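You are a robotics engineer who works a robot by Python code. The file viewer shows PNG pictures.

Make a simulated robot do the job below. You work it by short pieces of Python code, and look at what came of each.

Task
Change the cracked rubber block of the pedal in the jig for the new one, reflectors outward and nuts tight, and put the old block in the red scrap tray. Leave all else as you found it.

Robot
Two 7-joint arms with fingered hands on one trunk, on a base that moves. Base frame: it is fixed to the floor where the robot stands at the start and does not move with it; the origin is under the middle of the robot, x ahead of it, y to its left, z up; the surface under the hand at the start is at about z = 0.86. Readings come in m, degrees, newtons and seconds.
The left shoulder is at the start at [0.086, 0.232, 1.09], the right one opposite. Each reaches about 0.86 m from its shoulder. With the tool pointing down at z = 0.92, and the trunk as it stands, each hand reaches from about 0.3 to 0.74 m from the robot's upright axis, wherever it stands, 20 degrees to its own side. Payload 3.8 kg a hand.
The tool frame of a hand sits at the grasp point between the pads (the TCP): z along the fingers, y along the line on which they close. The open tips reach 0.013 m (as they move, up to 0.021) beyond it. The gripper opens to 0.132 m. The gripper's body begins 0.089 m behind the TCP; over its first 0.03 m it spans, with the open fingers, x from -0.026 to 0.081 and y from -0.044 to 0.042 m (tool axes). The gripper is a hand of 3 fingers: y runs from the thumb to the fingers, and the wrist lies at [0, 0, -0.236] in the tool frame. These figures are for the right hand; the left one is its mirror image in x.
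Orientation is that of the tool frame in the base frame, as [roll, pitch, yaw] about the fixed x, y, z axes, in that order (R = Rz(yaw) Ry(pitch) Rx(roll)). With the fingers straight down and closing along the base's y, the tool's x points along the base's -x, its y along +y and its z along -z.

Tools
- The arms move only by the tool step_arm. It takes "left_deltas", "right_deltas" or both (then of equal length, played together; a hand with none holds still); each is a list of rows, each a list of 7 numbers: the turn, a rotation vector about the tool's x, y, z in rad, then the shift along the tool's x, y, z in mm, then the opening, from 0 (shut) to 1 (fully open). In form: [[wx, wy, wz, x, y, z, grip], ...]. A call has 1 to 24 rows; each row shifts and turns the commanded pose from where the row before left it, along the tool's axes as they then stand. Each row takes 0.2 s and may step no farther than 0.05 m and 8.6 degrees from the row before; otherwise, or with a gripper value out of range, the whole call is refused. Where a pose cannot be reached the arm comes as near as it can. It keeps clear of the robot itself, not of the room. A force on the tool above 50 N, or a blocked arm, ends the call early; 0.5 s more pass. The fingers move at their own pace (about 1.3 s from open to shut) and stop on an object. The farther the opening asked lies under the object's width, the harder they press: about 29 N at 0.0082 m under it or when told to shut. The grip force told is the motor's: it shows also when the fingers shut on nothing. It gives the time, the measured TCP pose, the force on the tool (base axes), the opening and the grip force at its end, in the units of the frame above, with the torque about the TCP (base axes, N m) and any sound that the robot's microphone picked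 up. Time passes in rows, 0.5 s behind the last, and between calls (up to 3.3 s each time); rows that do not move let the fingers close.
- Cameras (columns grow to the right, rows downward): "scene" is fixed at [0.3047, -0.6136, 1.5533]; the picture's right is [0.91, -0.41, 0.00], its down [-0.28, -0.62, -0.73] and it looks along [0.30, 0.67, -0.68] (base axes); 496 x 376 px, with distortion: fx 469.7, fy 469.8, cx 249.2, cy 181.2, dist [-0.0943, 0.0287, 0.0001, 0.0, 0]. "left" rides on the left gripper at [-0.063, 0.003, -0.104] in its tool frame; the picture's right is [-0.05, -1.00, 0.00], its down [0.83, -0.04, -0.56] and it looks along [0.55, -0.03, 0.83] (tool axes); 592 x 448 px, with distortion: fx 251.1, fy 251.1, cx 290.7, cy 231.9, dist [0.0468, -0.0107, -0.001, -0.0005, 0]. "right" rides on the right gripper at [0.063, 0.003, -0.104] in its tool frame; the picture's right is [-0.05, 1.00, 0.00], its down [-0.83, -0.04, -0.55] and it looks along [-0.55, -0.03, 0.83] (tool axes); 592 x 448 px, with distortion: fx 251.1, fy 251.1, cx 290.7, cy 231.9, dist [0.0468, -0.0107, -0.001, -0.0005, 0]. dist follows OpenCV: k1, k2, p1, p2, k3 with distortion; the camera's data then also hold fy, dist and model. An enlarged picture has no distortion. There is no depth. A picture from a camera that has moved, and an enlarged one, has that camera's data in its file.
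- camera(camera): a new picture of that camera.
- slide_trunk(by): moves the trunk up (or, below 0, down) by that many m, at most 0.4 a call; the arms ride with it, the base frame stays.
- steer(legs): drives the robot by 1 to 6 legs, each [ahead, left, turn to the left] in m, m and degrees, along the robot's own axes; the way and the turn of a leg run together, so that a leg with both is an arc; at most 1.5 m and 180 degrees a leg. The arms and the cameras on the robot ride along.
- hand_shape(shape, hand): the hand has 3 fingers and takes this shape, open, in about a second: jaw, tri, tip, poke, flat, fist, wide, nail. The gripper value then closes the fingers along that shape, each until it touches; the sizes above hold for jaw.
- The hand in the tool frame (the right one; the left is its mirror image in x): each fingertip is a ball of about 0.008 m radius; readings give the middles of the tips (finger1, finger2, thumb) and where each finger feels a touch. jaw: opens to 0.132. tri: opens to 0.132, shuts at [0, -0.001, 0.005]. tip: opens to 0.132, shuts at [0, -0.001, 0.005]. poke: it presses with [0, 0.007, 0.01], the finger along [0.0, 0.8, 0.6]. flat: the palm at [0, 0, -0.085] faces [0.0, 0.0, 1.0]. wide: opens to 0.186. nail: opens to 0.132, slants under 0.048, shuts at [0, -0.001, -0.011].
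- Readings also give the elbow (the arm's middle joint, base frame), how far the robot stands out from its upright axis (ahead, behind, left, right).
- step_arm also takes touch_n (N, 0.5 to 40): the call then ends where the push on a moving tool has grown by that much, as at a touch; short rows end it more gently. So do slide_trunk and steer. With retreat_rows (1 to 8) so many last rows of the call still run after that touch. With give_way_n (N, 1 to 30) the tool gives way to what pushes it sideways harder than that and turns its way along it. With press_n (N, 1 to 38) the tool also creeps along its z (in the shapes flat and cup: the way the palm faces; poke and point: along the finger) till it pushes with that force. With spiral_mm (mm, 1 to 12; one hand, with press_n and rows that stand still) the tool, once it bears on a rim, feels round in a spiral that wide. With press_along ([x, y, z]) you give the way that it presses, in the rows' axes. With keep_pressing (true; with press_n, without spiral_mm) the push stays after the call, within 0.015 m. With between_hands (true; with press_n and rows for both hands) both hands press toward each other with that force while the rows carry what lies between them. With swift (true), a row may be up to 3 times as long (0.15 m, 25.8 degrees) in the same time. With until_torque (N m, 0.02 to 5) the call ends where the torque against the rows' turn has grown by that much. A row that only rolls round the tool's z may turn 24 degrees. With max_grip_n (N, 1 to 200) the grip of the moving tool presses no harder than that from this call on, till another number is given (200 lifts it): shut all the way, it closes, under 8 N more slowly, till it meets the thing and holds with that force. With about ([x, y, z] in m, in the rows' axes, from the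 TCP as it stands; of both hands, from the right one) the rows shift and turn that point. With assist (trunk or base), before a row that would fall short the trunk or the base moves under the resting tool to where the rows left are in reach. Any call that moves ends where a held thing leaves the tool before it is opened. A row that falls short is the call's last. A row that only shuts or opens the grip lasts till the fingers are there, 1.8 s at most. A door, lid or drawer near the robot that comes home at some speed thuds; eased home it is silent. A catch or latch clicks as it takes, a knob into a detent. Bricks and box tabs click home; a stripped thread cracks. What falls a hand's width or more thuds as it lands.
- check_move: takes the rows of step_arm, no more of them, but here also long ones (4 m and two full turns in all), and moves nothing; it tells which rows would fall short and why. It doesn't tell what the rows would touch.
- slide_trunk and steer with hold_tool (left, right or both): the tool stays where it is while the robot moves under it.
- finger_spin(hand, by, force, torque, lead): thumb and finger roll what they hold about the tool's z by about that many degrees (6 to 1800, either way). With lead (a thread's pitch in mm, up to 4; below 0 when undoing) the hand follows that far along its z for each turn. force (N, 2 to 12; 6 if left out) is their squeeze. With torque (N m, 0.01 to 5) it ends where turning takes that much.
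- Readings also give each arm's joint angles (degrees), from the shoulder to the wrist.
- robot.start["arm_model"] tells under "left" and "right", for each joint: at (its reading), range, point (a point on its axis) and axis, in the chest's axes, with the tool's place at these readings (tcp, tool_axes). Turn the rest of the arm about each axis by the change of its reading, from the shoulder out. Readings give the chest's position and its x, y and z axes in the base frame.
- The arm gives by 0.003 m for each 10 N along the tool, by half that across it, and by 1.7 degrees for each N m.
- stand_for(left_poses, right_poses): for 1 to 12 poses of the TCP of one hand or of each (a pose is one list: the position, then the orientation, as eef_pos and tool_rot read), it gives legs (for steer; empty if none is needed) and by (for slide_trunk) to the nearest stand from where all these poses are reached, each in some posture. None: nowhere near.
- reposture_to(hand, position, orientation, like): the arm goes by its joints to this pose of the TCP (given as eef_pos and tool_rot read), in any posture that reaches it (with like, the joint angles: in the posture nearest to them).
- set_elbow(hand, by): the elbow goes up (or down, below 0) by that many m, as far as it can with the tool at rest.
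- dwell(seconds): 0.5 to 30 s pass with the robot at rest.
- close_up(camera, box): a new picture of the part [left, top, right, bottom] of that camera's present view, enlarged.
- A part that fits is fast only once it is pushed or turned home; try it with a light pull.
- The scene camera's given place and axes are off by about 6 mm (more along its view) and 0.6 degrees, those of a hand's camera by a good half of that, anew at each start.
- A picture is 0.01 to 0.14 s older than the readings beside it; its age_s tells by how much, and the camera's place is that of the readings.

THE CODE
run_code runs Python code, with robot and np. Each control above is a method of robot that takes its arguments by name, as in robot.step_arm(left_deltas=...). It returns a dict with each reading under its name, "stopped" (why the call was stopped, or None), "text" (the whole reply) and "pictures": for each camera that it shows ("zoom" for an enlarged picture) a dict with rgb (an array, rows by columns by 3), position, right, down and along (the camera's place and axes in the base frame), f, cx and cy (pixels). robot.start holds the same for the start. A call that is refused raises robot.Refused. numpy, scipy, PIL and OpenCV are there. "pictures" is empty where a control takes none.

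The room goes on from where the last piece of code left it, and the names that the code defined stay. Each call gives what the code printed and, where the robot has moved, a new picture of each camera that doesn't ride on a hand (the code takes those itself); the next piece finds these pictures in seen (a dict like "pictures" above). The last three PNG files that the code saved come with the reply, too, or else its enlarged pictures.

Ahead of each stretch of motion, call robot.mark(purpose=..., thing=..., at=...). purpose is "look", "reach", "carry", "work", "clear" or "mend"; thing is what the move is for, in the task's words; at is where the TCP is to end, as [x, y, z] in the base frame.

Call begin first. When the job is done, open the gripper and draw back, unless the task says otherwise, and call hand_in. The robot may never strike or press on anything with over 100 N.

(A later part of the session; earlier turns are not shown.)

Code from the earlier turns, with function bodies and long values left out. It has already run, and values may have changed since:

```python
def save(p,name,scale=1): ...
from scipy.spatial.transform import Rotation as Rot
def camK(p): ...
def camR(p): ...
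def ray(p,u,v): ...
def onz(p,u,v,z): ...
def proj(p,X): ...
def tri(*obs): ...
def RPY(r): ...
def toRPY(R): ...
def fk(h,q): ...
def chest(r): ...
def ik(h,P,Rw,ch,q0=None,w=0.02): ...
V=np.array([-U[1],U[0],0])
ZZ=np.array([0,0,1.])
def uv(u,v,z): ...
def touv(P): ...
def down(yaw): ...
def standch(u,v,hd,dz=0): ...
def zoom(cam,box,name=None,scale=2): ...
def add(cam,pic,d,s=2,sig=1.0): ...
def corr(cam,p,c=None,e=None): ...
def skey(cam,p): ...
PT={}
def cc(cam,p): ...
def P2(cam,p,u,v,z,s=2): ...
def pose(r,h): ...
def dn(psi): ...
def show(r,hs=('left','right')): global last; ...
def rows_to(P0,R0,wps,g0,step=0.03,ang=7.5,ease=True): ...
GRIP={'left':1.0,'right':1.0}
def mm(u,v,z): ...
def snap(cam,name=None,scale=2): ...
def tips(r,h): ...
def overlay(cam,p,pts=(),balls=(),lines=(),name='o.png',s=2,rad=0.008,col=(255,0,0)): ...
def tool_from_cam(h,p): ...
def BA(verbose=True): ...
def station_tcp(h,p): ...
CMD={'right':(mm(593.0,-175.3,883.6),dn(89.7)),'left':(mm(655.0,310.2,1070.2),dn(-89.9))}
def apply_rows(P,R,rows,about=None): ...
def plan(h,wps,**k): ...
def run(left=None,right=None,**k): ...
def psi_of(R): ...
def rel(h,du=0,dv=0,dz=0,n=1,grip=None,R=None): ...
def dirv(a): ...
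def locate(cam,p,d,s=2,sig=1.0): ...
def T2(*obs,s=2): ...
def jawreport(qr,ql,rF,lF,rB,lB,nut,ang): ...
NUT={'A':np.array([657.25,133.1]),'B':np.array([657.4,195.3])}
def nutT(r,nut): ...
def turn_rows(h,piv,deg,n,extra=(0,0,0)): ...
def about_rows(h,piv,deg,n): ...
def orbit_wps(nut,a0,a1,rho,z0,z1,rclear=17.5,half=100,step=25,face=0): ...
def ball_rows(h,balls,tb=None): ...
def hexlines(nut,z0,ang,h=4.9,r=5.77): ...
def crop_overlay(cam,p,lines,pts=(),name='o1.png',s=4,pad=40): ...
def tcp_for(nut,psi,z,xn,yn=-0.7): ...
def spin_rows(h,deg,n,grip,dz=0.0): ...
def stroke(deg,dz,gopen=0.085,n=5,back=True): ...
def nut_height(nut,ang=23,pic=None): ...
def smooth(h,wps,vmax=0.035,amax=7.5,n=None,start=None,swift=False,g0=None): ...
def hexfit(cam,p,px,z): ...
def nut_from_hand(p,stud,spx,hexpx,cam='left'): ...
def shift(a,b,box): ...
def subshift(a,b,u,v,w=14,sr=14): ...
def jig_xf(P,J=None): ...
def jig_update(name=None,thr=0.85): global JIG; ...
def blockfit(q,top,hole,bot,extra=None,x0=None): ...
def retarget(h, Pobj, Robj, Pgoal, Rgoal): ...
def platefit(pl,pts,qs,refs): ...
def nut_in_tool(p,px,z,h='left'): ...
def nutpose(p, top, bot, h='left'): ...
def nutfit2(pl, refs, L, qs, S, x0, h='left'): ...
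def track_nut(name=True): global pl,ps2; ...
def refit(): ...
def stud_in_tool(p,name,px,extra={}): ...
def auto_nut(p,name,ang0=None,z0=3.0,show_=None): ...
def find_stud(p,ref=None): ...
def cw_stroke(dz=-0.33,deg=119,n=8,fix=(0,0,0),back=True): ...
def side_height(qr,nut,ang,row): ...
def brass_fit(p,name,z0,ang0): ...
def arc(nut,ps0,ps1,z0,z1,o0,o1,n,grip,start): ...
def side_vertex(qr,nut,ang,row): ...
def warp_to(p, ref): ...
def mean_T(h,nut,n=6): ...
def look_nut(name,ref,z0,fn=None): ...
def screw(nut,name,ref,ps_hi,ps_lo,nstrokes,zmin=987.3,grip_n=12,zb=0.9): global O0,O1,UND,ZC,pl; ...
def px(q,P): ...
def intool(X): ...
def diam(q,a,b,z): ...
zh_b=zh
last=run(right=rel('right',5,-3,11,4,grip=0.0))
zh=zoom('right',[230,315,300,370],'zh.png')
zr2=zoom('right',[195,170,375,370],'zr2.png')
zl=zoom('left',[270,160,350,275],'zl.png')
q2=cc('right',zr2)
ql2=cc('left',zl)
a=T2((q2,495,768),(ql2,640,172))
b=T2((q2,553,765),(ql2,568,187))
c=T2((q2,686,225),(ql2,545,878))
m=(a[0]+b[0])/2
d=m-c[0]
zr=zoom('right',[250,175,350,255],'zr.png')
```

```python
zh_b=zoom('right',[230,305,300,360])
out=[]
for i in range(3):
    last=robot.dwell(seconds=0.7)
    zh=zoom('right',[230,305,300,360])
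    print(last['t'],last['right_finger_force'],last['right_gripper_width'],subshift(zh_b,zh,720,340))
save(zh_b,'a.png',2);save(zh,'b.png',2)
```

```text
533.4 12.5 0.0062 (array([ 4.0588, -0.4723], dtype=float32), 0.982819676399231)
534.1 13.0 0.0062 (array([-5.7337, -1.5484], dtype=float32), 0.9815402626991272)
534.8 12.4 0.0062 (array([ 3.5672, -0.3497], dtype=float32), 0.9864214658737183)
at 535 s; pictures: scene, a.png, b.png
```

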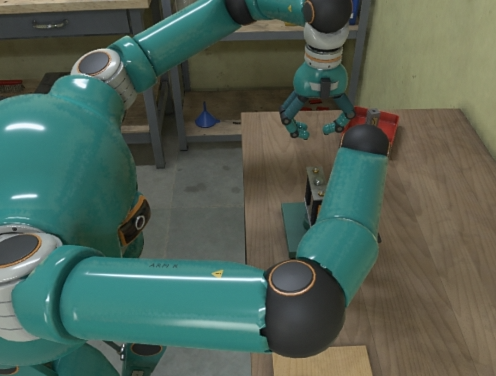

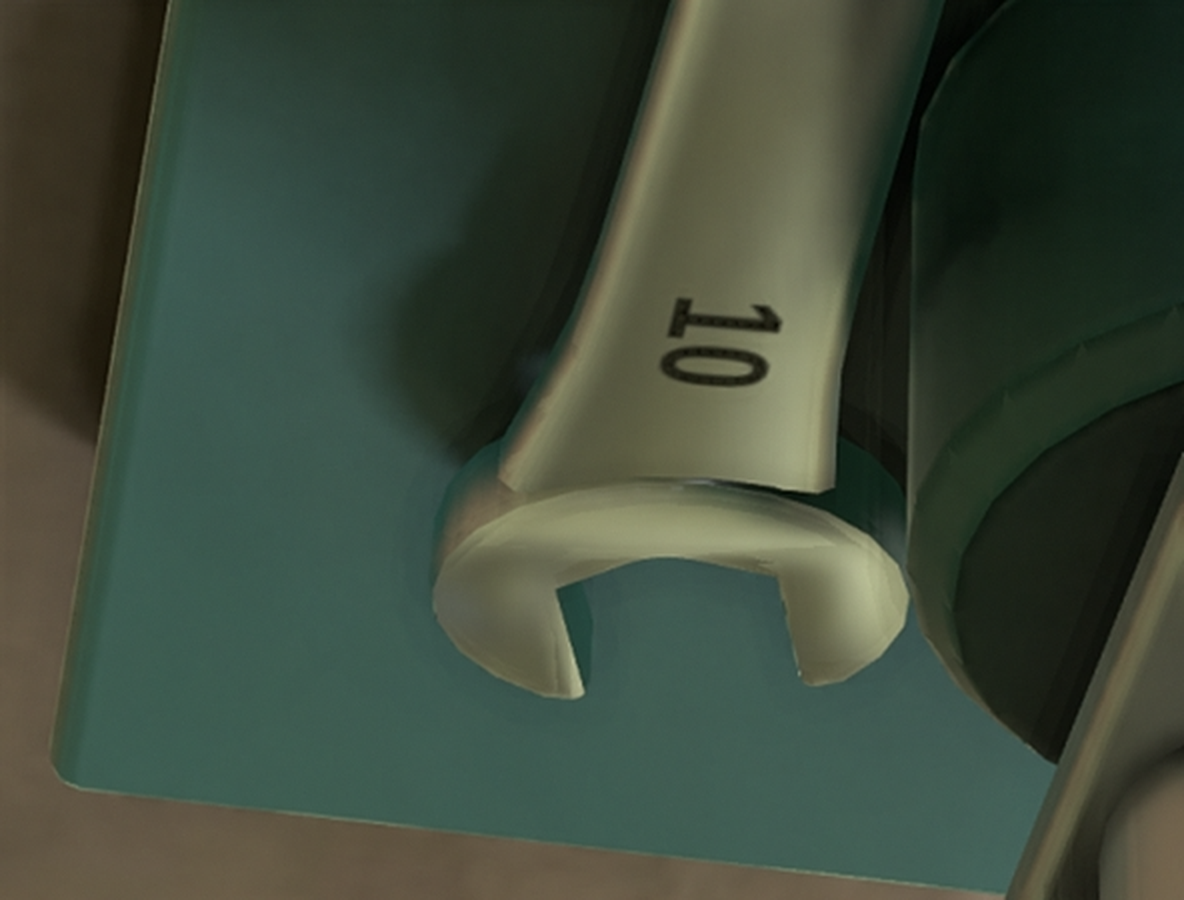

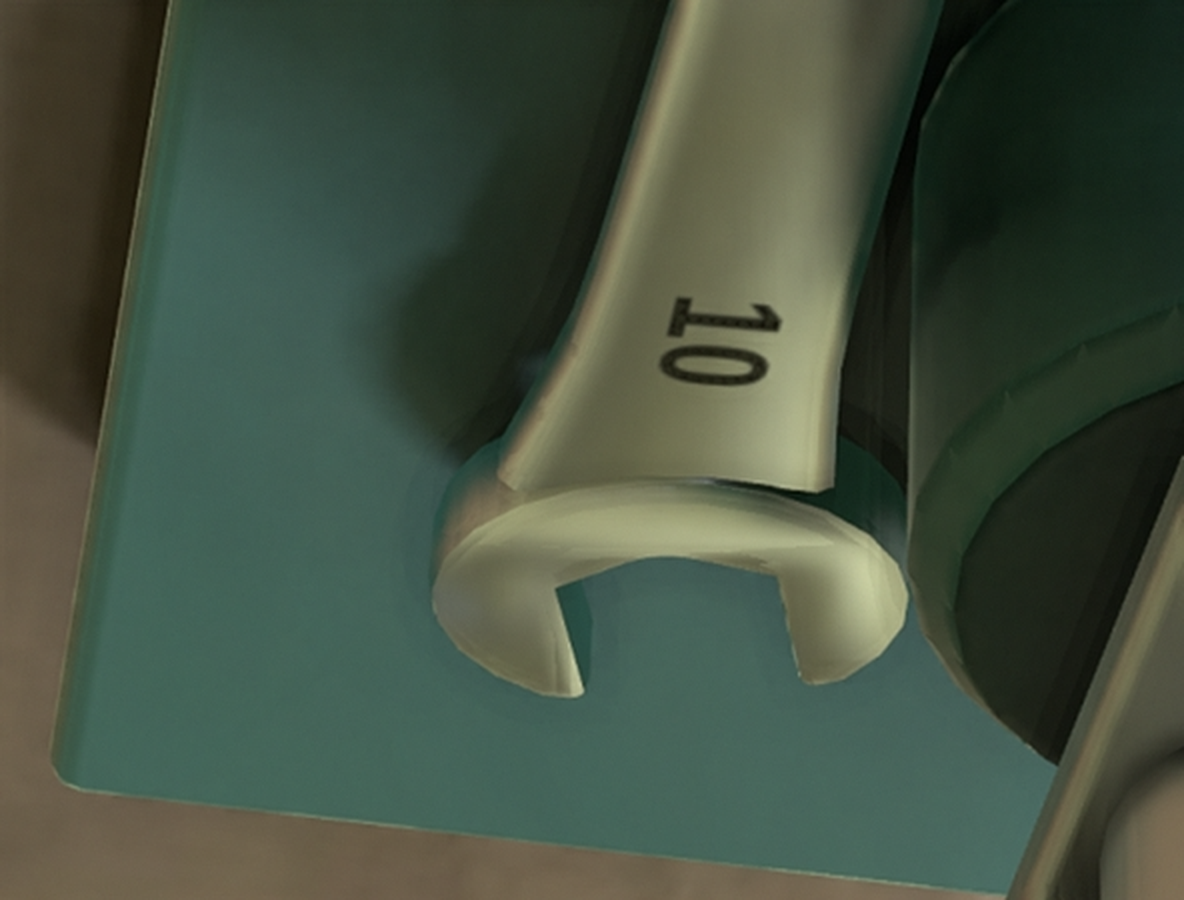

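```python
zl=zoom('left',[255,212,315,302],'zl.png')
zA=zoom('left',[268,278,294,300],'zA.png')
zB=zoom('left',[270,218,300,242],'zB.png')
def RL(t,yaw=1.26):
    t=np.radians(t);x=np.cos(t)*V-np.sin(t)*ZZ;z=-np.sin(t)*V-np.cos(t)*ZZ
    return Rot.from_euler('z',yaw,degrees=True).as_matrix()@np.c_[x,np.cross(z,x),z]
print(psi_of(RL(0)))
```

```text
91.25999999999999
at 535 s; pictures: zl.png, zA.png, zB.png
```

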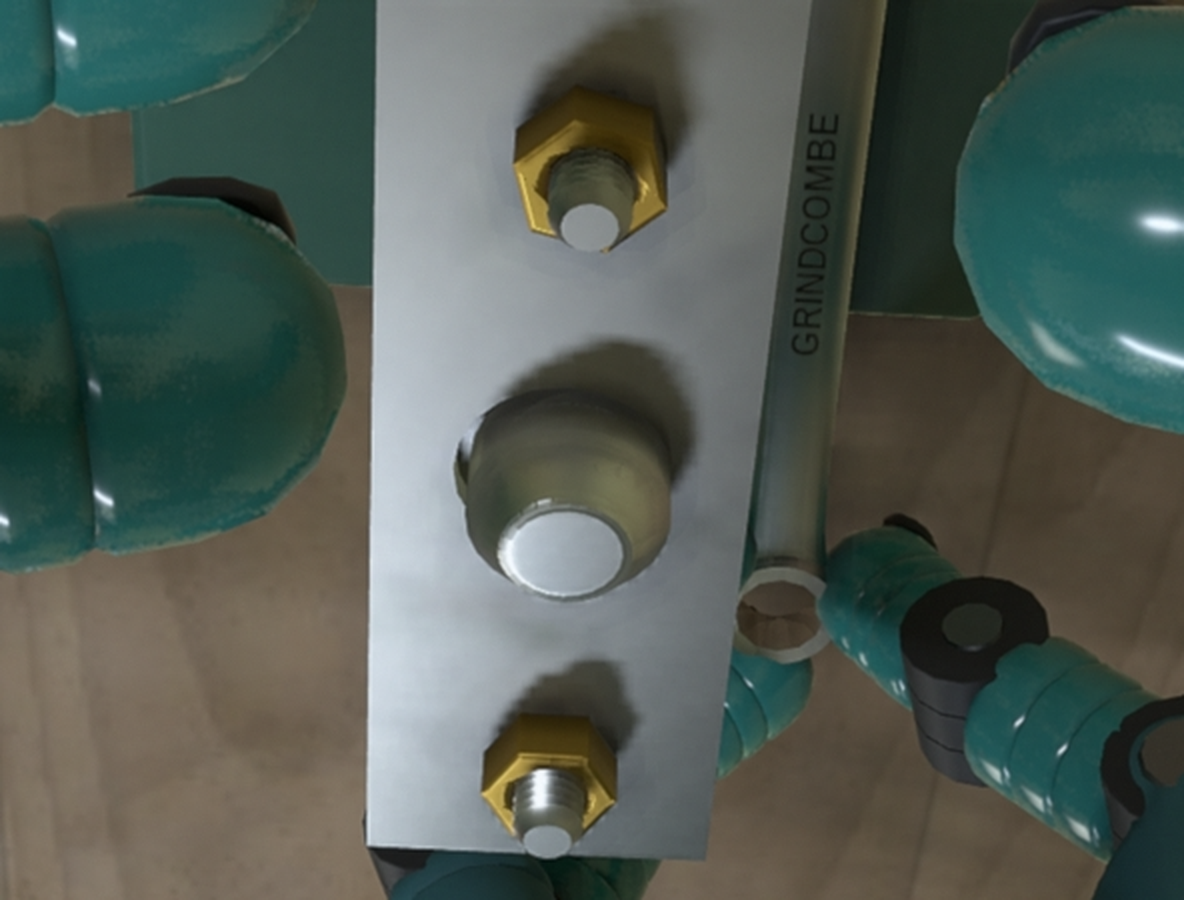

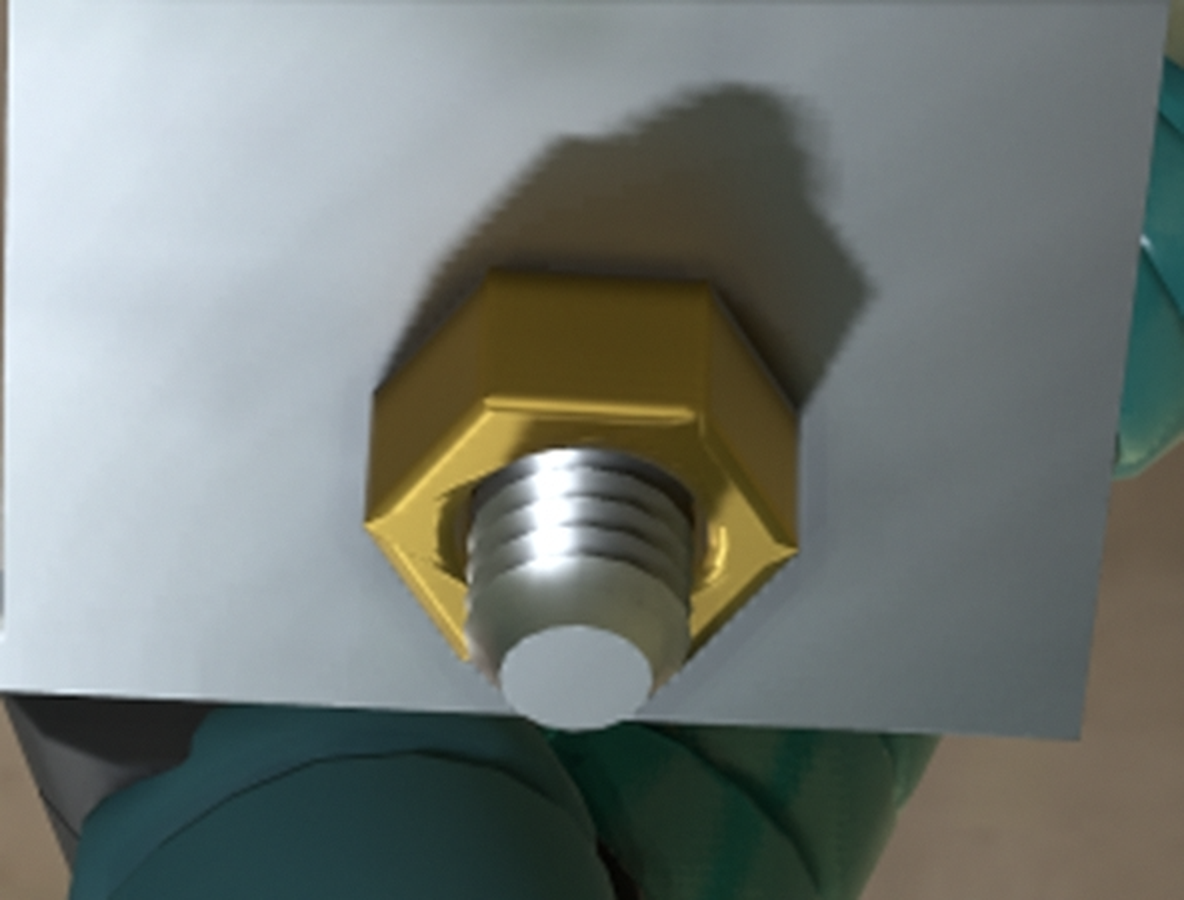

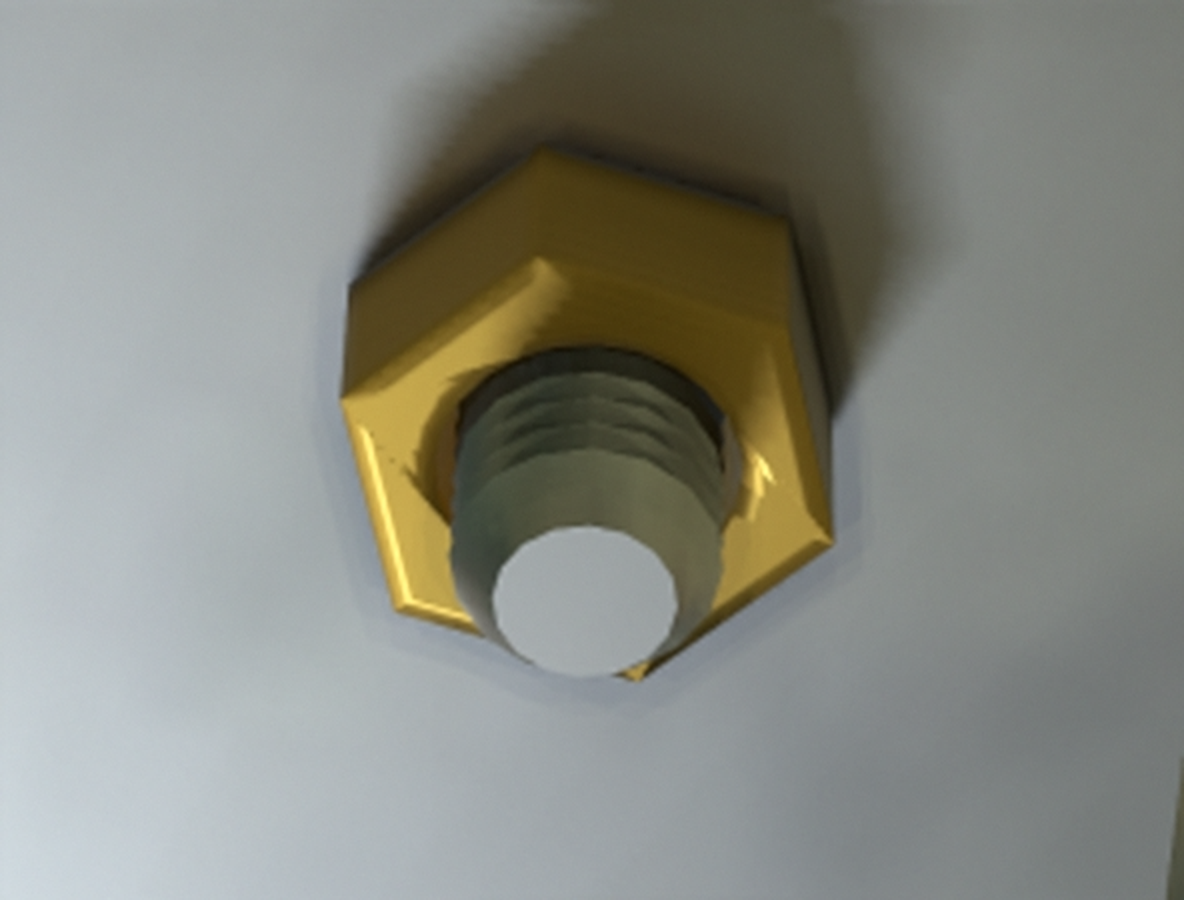

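```python
qq=locate('left',zl,{'sA':(547,841),'sB':(589,227),'dome':(565,552)})
print(hexfit('left',zA,[(364,525),(797,551),(485,402),(702,414)],.9952))
print(hexfit('left',zB,[(341,400),(540,260),(786,326),(832,543),(640,681),(396,609)],.9952))
for nm,p,pxs in [('A',zA,[(364,525),(797,551),(485,402),(702,414)]),('Abot',zA,[(374,392),(800,412),(489,268),(709,282)])]:
    for z in (.9952,.9907):
        h=np.array([P2('left',p,u,v,z)[:2] for u,v in pxs]);d=h-NUT['A']
        print(nm,z,np.degrees(np.arctan2(d[:,1],d[:,0])).round(1),np.linalg.norm(d,axis=1).round(2), np.degrees(np.arctan2(*(h[1]-h[0])[::-1])).round(1))
print('plate end',P2('left',zA,3,691,.9906).round(2),P2('left',zA,1079,740,.9906).round(2))
print('plate',[P2('left',zl,*p,.9906).round(2) for p in [(367,845),(705,859),(377,0),(811,0)]])
```

```text
locate left 0.56 [ 0.33  0.38 -0.21]
hex centre [659.44 135.25] angle 29.9 r [6.26 6.27 3.76 3.78]
(array([659.443 , 135.2534]), np.float64(29.936807940670956))
hex centre [658.28 195.29] angle 45.6 r [5.77 5.66 5.81 5.72 5.8  5.73]
(array([658.284 , 195.2857]), np.float64(45.60367844457765))
A 0.9952 [-176.4   -3.8  121.1   57.3] [5.68 5.86 5.32 5.45] -0.2
A 0.9907 [-136.8  -40.7 -174.7   -3.9] [7.75 8.2  2.65 3.24] -0.2
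Abot 0.9952 [140.4  41.6 107.2  73.7] [7.35 7.35 9.94 9.86] 1.0
Abot 0.9907 [-178.9    0.8  120.3   57.7] [5.64 5.86 5.61 5.69] 1.0
plate end [644.05 120.24 990.6 ] [674.06 120.73 990.6 ]
plate [array([643.98, 120.44, 990.6 ]), array([673.97, 121.11, 990.6 ]), array([642.48, 206.54, 990.6 ]), array([672.43, 209.12, 990.6 ])]
at 535 s; pictures: none, as the robot has not moved
```

```python
q2=cc('right',zr2);ql2=cc('left',zoom('left',[270,160,350,275]))
a=T2((q2,495,768),(ql2,640,172));b=T2((q2,553,765),(ql2,568,187));print(a,b)
Pt,Rt=tool_from_cam('right',corr('right',zr2,np.zeros(6)))
m=(a[0]+b[0])/2;jd=np.degrees(np.arctan2(*(a[0]-b[0])[1::-1]))+90
cN=m+np.r_[2.9*dirv(jd),-0.3];JT=intool(mm(*cN));print('jaw dir',jd,'psi',psi_of(Rt),'jaw centre in tool',JT, 'droop',np.degrees(np.arctan2(JT[2]-1.0,np.hypot(*JT[:2]))))
def Rsp(jaw,tilt=5.5):
    psi=jaw-181.0;e=mm(*dirv(psi+166),0)*1000;n=np.cross(e,ZZ)
    return Rot.from_rotvec(n*np.radians(tilt)).as_matrix()@dn(psi),psi
def wp_sp(pt,z,jaw,tilt=5.5):
    R,psi=Rsp(jaw,tilt);P=mm(*pt,z)-R@JT/1000
    return (*(touv(P)*1000),psi,0.0,R)
preA=NUT['A']-15*dirv(120)
W=[wp_sp((704,160),905,107.8,3),wp_sp((700,115),960,111,5.5),wp_sp((680,112),1003,117),wp_sp(preA,1002.5,120)]
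for w in W: print(np.round(w[:4],1))
LG=np.array([658.13,195.34,959])+4.5*np.array([0,np.sin(np.radians(50)),np.cos(np.radians(50))])
LP=LG+30*np.array([-0.017,np.sin(np.radians(50)),np.cos(np.radians(50))])
WL=[(659,250,1035,-190,0.6),(*LP,-268.74,0.40,RL(50))]
rl=smooth('left',WL,n=22,swift=True,g0=1.0);rr=smooth('right',W,n=22)
print(len(rl),len(rr),np.degrees(np.linalg.norm(np.array(rl)[:,:3],axis=1)).max(),np.linalg.norm(np.array(rr)[:,3:6],axis=1).max())
print(robot.check_move(left_deltas=rl,right_deltas=rr)['text'])
```

```text
(array([690.3877, 189.4159, 889.5317]), [0.3, 0.3]) (array([680.78  , 186.3327, 889.4847]), [0.38, 0.38])
jaw dir 107.79159819233539 psi -73.2805453087055 jaw centre in tool [-121.72  -26.57   15.71] droop 6.733785808037562
[713.8  35.1 914.2 -73.2]
[716.8  -9.4 963.7 -70. ]
[ 709.7  -10.  1006.7  -64. ]
[ 702.9   -0.1 1006.2  -61. ]
22 22 11.928389861597008 12.266694890647576
every row is in reach
left fingertips at the last pose, as now bent (base frame): [[0.712, -0.056, 1.0], [0.718, -0.042, 0.981], [0.675, -0.033, 0.991]]
right fingertips at the last pose, as now bent (base frame): [[0.642, -0.285, 0.998], [0.636, -0.262, 1.0], [0.659, -0.271, 1.0]]
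at 535 s; pictures: scene, 674_zoom.png
```

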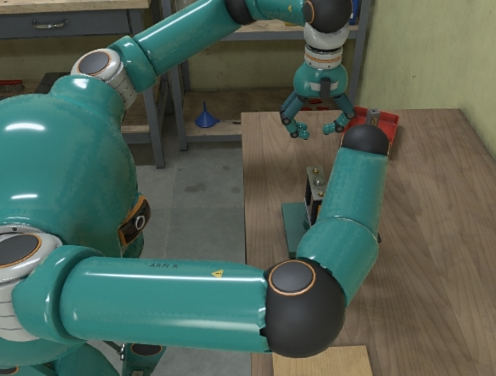

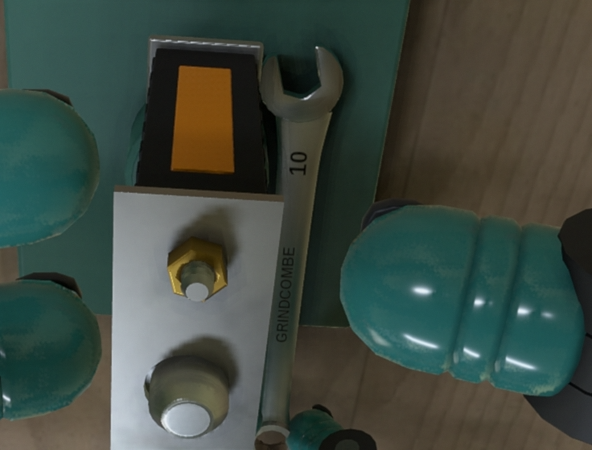

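```python
def trace(h,rows,pts):
    P,R=CMD[h];out=[]
    for rw in rows:
        P,R=apply_rows(P,R,[rw]);out.append([touv(P+R@np.array(p)/1000)*1000 for p in pts])
    return np.array(out)
def dbox(p,lo=(643,120,905),hi=(674.5,209,991)):
    return np.linalg.norm(np.maximum(np.maximum(np.array(lo)-p,p-np.array(hi)),0),axis=-1)
t=trace('right',rr,[JT+[0,0,3]])[:,0]
print(np.c_[t,dbox(t)].round(0))
tl=trace('left',rl,[[0,0,-236],[12,60,5],[-12,60,5],[0,-60,5],[-80,0,-100]])
print(np.c_[tl[:,0],tl[:,4],dbox(tl[:,1:4],hi=(674.5,209,1000)).min(1)].round(0)[::2])
```

```text
[[ 686.  193.  889.   20.]
 [ 688.  190.  889.   20.]
 [ 691.  186.  891.   22.]
 [ 696.  179.  893.   24.]
 [ 700.  171.  897.   27.]
 [ 703.  164.  900.   29.]
 [ 704.  156.  904.   30.]
 [ 705.  149.  910.   30.]
 [ 705.  140.  917.   30.]
 [ 704.  132.  925.   30.]
 [ 703.  125.  934.   29.]
 [ 702.  120.  943.   28.]
 [ 701.  116.  952.   27.]
 [ 699.  115.  960.   25.]
 [ 696.  115.  971.   23.]
 [ 692.  114.  984.   19.]
 [ 687.  113.  994.   15.]
 [ 682.  113. 1000.   14.]
 [ 676.  113. 1000.   11.]
 [ 671.  117. 1000.    9.]
 [ 668.  120. 1000.    9.]
 [ 667.  120. 1000.    9.]]
[[ 659.  235. 1276.  659.  315. 1140.   58.]
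 [ 659.  239. 1276.  674.  318. 1140.   59.]
 [ 659.  244. 1275.  701.  312. 1139.   50.]
 [ 659.  248. 1275.  724.  295. 1139.   39.]
 [ 659.  249. 1273.  736.  269. 1137.   32.]
 [ 659.  250. 1271.  739.  241. 1135.   30.]
 [ 649.  254. 1267.  726.  215. 1135.   28.]
 [ 624.  279. 1251.  699.  203. 1135.   31.]
 [ 613.  330. 1218.  670.  211. 1131.   38.]
 [ 631.  380. 1168.  657.  233. 1118.   44.]
 [ 651.  400. 1137.  657.  245. 1108.   44.]]
at 535 s; pictures: none, as the robot has not moved
```

```python
W=[wp_sp((704,160),905,107.8,3),wp_sp((703,113),962,111,5.5),wp_sp((686,108),1005,116),wp_sp(preA,1002.5,120)]
robot.mark(purpose='carry',thing='spanner',at=[float(x) for x in mm(*W[-1][:3])])
last=robot.hand_shape(shape='jaw',hand='left');GRIP['left']=1.0
rl=smooth('left',WL,n=23,swift=True,g0=1.0);rr=smooth('right',W,n=23)
last=run(left=rl,right=rr,swift=True)
l1=snap('left','l1.png');r1=snap('right','r1.png')
```

```text
t 540.8 stopped: None
left [660.1 222.  984.7] psi 91.8 tiltuv [  1.3 -43.9] F [ 0.  -0.6  0.4] M [0.01 0.04 0.  ] w 0.0529 gf 0.0 q [  81   79  -43  112  -56   59 -133]
right [ 705.    -0.4 1003. ] psi -60.9 tiltuv [-1.8  5.1] F [-0.3 -0.8  0.2] M [-0.05  0.02 -0.01] w 0.0057 gf 12.7 q [123  58 -75  90 -70  94  31]
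  > right_touch: [[0.0068, 0.005, 0.0047], [-0.0076, 0.0079, 0.0047], [-0.002, -0.0038, 0.004]]
  > left joints allow a turn about the tool's z of: [50.0, -350.0]
  > right joints allow a turn about the tool's z of: [150.0, -200.0]
   cmd left [657.6 221.8 981.2] meas-cmd [2.4 0.2 3.5]
   cmd right [ 702.9   -0.1 1006.2] meas-cmd [ 2.1 -0.3 -3.2]
at 541 s; pictures: scene, l1.png, r1.png
```

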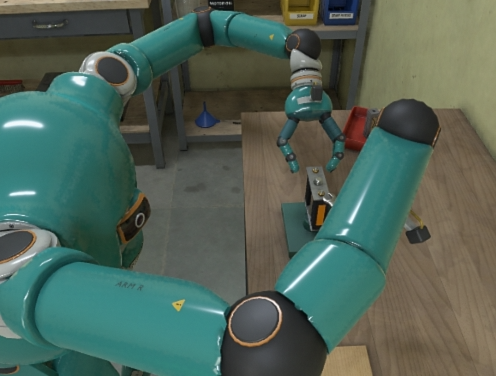

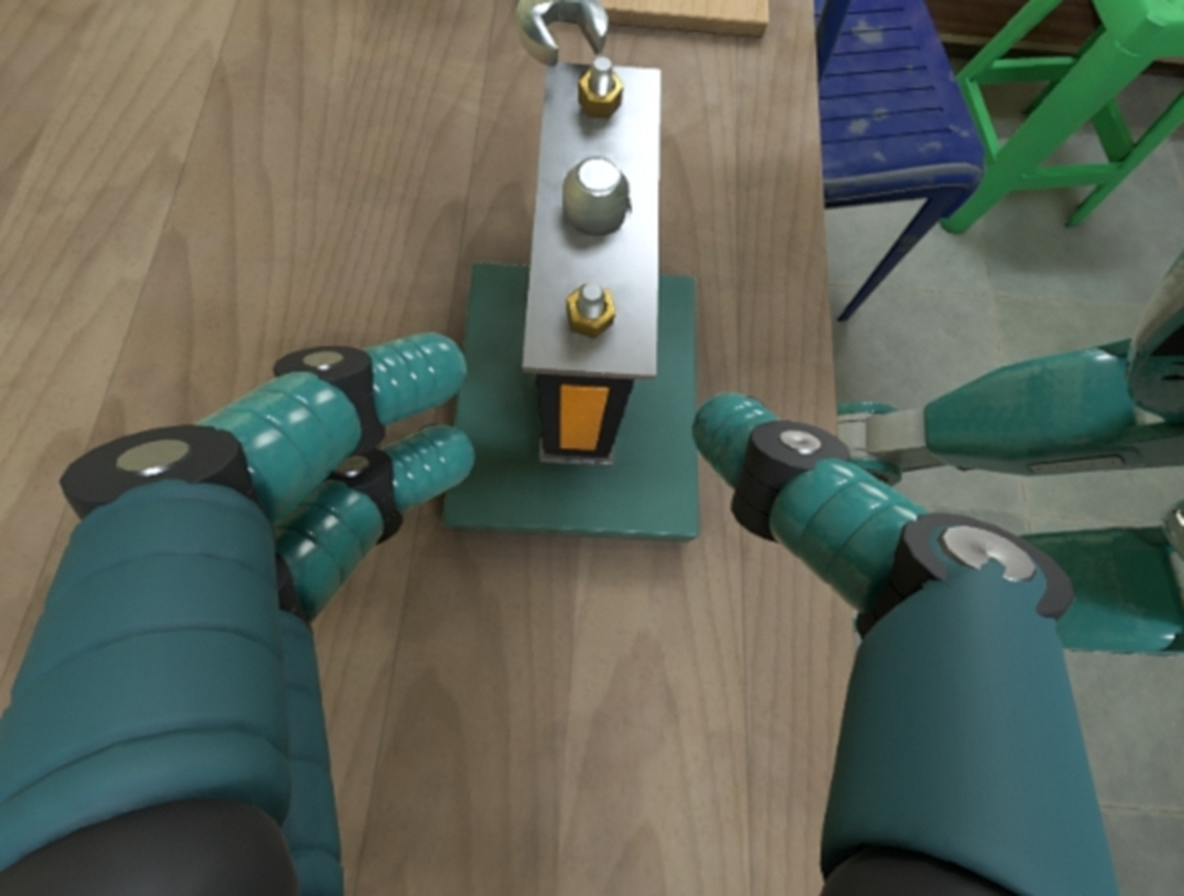

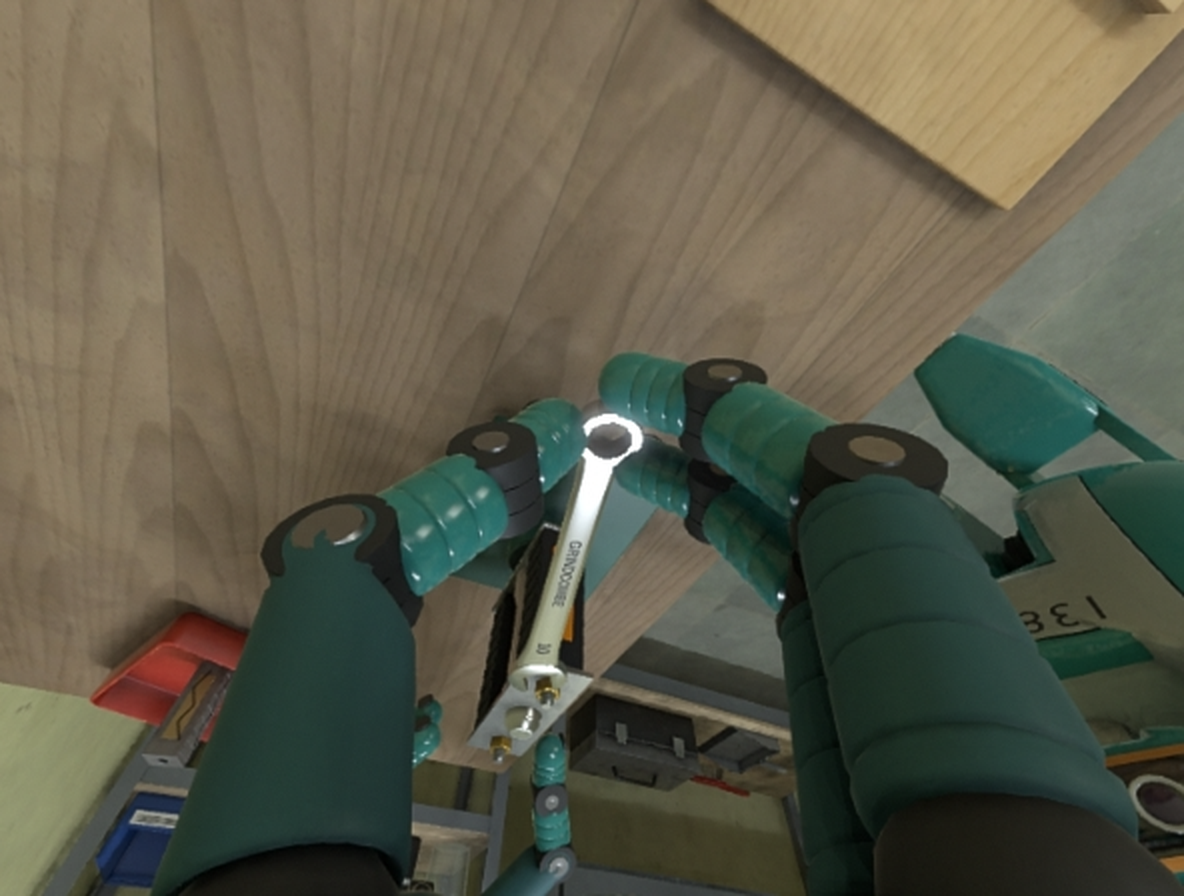

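```python
zl=zoom('left',[235,0,365,200],'zl.png')
zr=zoom('right',[228,318,308,388],'zr.png')
```

```text
at 541 s; pictures: zl.png, zr.png
```

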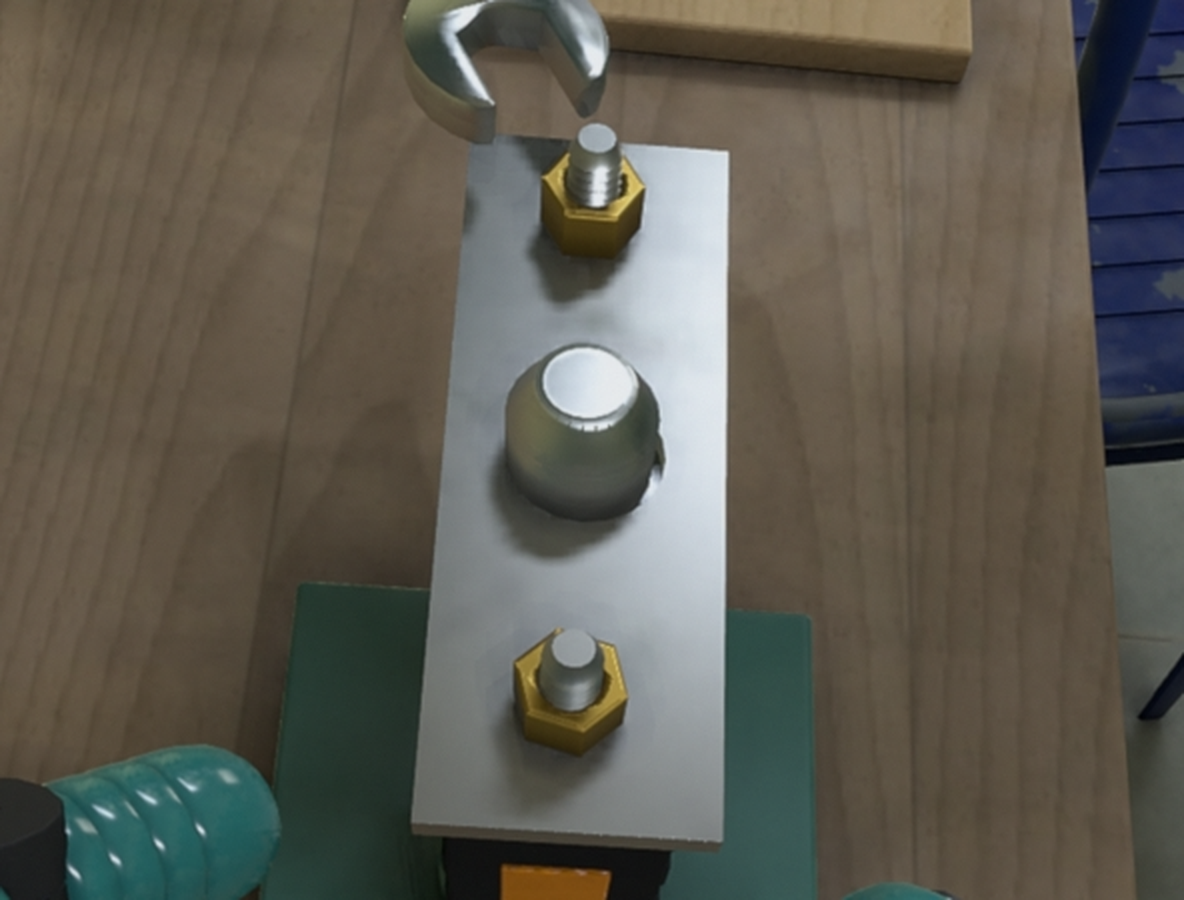

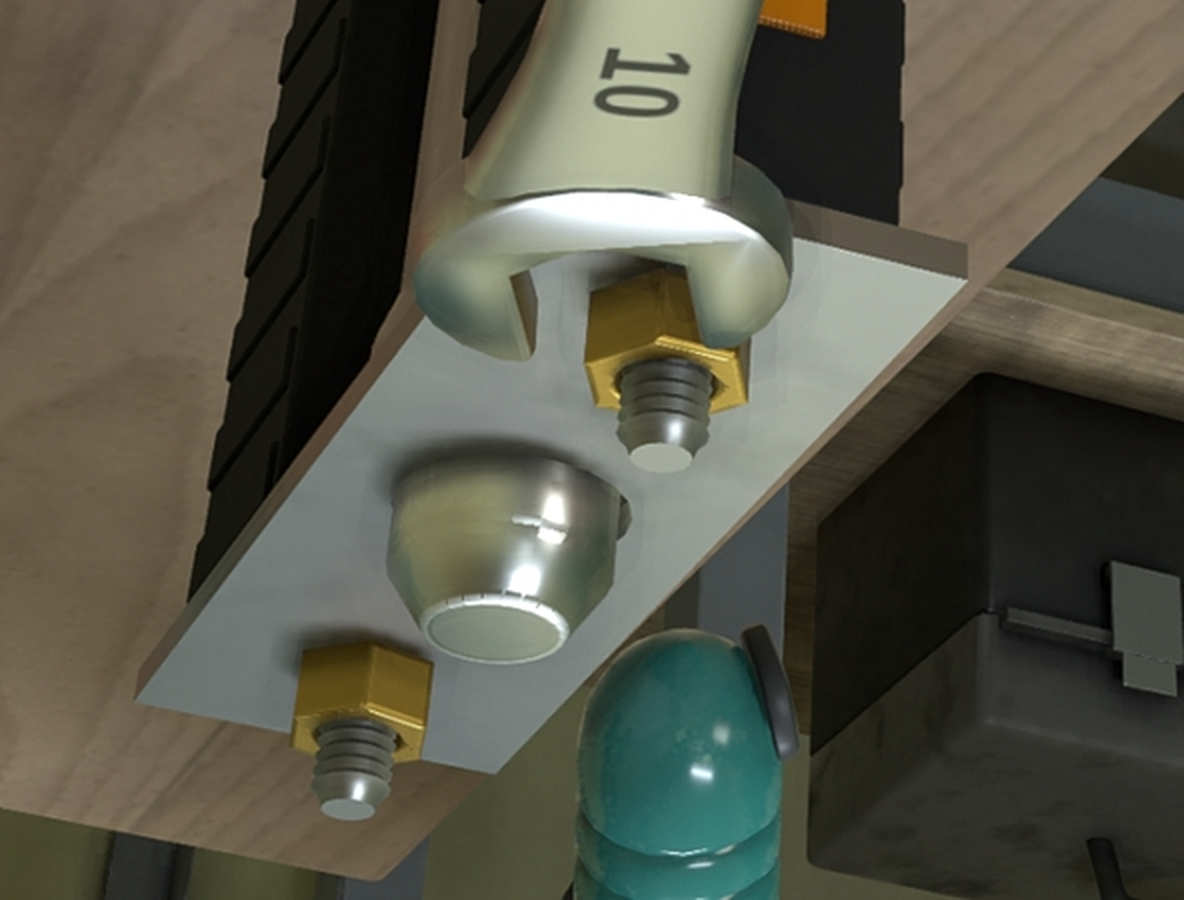

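```python
ql=locate('left',zl,{'sA':(597,138),'dome':(589,381),'sB':(573,648)})
qr=locate('right',zr,{'sA':(660,456),'dome':(497,633),'sB':(348,809)})
for n,a,b in [('cAn',(967,279),(728,151)),('cBp',(136,701),(412,823)),('cBn',(494,773),(722,841))]:
    X,e=T2((qr,*a),(ql,*b));print(n,X.round(2),e);PT[n]=mm(*X)
jawreport(qr,ql,(511,276),(456,35),(688,248),(546,11),NUT['A'],120)
print('tips',T2((qr,527,358),(ql,494,103)),T2((qr,710,346),(ql,593,80)))
Pl,Rl=station_tcp('left',zl);Pr,Rr=station_tcp('right',zr)
print('left true',(touv(Pl)*1000).round(1),'cmd',(touv(CMD['left'][0])*1000).round(1),Rot.from_matrix(CMD['left'][1].T@Rl).as_rotvec(degrees=True).round(2))
print('right true',(touv(Pr)*1000).round(1),'cmd',(touv(CMD['right'][0])*1000).round(1))
full=cc('left',l1)
for tt,zg in [(50,959),(55,959),(55,965),(58,962)]:
    LGx=np.array([658.13,195.34,zg])+4.5*np.array([0,np.sin(np.radians(tt)),np.cos(np.radians(tt))])
    Rn=RL(tt);q=dict(full);Q=Rn@Rl.T
    q['position']=mm(*LGx)+Q@(full['position']-Pl)
    for k in ('right','down','along'): q[k]=Q@full[k]
    print(tt,zg,proj(q,[mm(*NUT['A'],1000),mm(*NUT['A'],995),mm(*(NUT['A']-6*dirv(120)),996.5),mm(*(NUT['A']-12*dirv(120)),996.5),mm(*NUT['B'],995)]).round(0).tolist())
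```

```text
locate left 1.14 [-0.81 -0.28  0.14]
  locate right 1.34 [-0.42  0.12  0.59]
cAn [643.94 120.39 990.56] [0.06, 0.06]
cBp [672.37 209.38 990.15] [0.15, 0.15]
cBn [642.41 208.79 990.15] [0.04, 0.04]
roots [675.67 118.42 999.01] [0.03, 0.03] [666.44 112.24 998.04] [0.35, 0.35] 
 to go along 18.39 lateral (left of jaw dir) 1.22 duv [-10.25  15.32] top z 998.53 rootline dir 33.8
tips (array([670.8562, 127.7048, 998.811 ]), [0.07, 0.07]) (array([660.5851, 122.2925, 998.1842]), [0.33, 0.33])
left true [657.9 221.3 984.8] cmd [657.6 221.8 981.2] [-0.38  0.06 -0.48]
right true [ 704.4   -1.5 1003.1] cmd [ 702.9   -0.1 1006.2]
50 959 [[302.0, 14.0], [301.0, 29.0], [294.0, 14.0], [287.0, 3.0], [296.0, 172.0]]
55 959 [[301.0, 24.0], [300.0, 37.0], [293.0, 24.0], [287.0, 16.0], [296.0, 164.0]]
55 965 [[299.0, 40.0], [299.0, 52.0], [293.0, 40.0], [286.0, 31.0], [295.0, 174.0]]
58 962 [[300.0, 38.0], [299.0, 51.0], [293.0, 39.0], [287.0, 31.0], [296.0, 165.0]]
at 541 s; pictures: none, as the robot has not moved
```

```python
tt=54;LGx=np.array([658.13,195.34,965])+4.5*np.array([0,np.sin(np.radians(tt)),np.cos(np.radians(tt))])+[-0.3,0.5,-3.4]
robot.mark(purpose='reach',thing='pedal (to steady it)',at=[float(x) for x in mm(*LGx)])
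rl=smooth('left',[(*LGx,-268.74,0.27,RL(tt))],vmax=0.01)
d=5*dirv(120)+1.3*dirv(210)
last=run(left=rl,right=rel('right',*d,-1.5,len(rl)))
zl=zoom('left',[215,15,375,255],'zl.png')
zr=zoom('right',[228,318,308,388],'zr.png')
```

```text
t 542.3 stopped: None
left [661.1 198.1 966.2] psi 91.6 tiltuv [  1.6 -46.3] F [-0.1  0.4 -0.2] M [-0.    0.01  0.02] w 0.036 gf 0.0 q [  78   76  -43  112  -58   54 -134]
right [ 699.3    3.3 1002.1] psi -60.9 tiltuv [-1.8  5.1] F [-0.5  0.2 -0.9] M [-0.05 -0.04  0.02] w 0.0055 gf 15.4 q [123  58 -75  91 -70  93  32]
  > right_touch: [[0.0074, 0.0048, 0.0046], [-0.0094, 0.0081, 0.004], [-0.0016, -0.005, 0.004]]
  > left joints allow a turn about the tool's z of: [40.0, -360.0]
  > right joints allow a turn about the tool's z of: [170.0, -200.0]
   cmd left [657.8 199.5 964.2] meas-cmd [ 3.2 -1.4  2. ]
   cmd right [ 699.2    3.6 1004.7] meas-cmd [ 0.1 -0.3 -2.6]
at 542 s; pictures: scene, zl.png, zr.png
```

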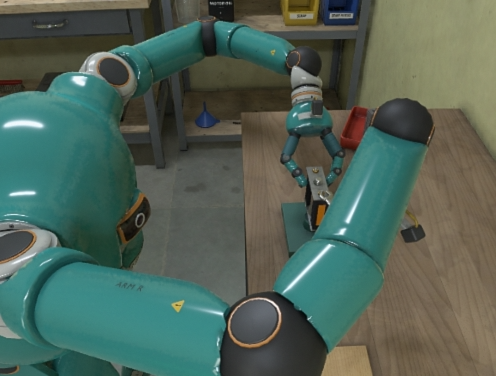

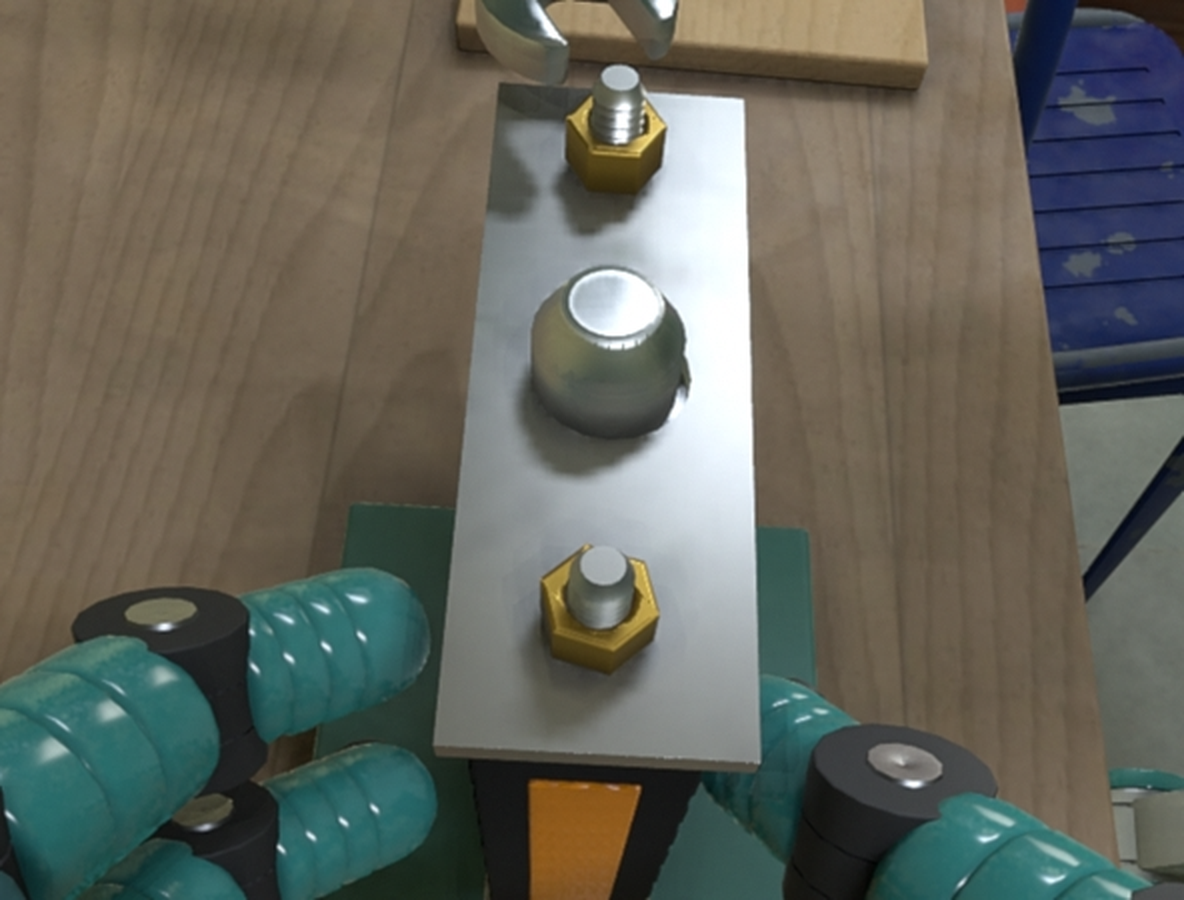

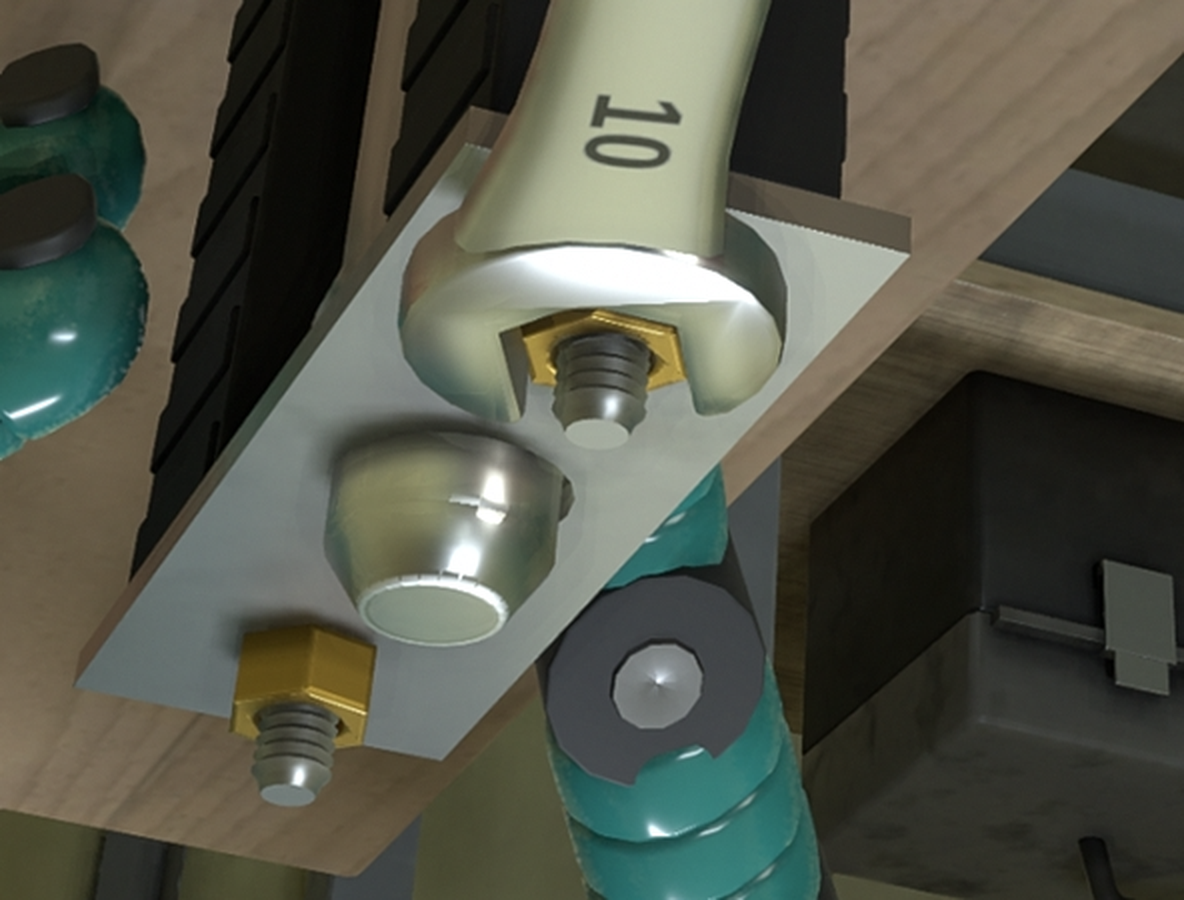

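```python
ql=locate('left',zl,{'sA':(620,77),'dome':(615,302),'sB':(603,564),'cAn':(744,99),'cBp':(435,745),'cBn':(760,763)})
qr=locate('right',zr,{'sA':(596,433),'dome':(434,612),'sB':(287,795),'cAn':(909,253),'cBp':(76,684),'cBn':(442,759)})
Pl,Rl=station_tcp('left',zl);Pr,Rr=station_tcp('right',zr)
print('left true',(touv(Pl)*1000).round(1),'cmd',(touv(CMD['left'][0])*1000).round(1),Rot.from_matrix(CMD['left'][1].T@Rl).as_rotvec(degrees=True).round(2))
print('left tips',[(touv(Pl+Rl@np.array(t))*1000).round(1) for t in last['left_fingertips']])
print('right true',(touv(Pr)*1000).round(1),'cmd',(touv(CMD['right'][0])*1000).round(1))
zl2=zoom('left',[255,0,335,62],'zl2.png')
print('block B top edge',P2('left',zl,472,760,.9876).round(1),P2('left',zl,700,772,.9876).round(1))
```

```text
locate left 0.88 [-1.31  0.84  0.3 ]
  locate right 1.08 [-0.58 -0.27  0.69]
left true [658.8 197.8 966.2] cmd [657.8 199.5 964.2] [-0.45  0.01 -0.22]
left tips [array([684.1, 188.6, 973.3]), array([685.1, 201.5, 953.3]), array([635.5, 195.5, 964.5])]
right true [ 698.7    1.4 1001.9] cmd [ 699.2    3.6 1004.7]
block B top edge [669.1 209.5 987.6] [647.6 209.1 987.6]
at 542 s; pictures: zl2.png
```

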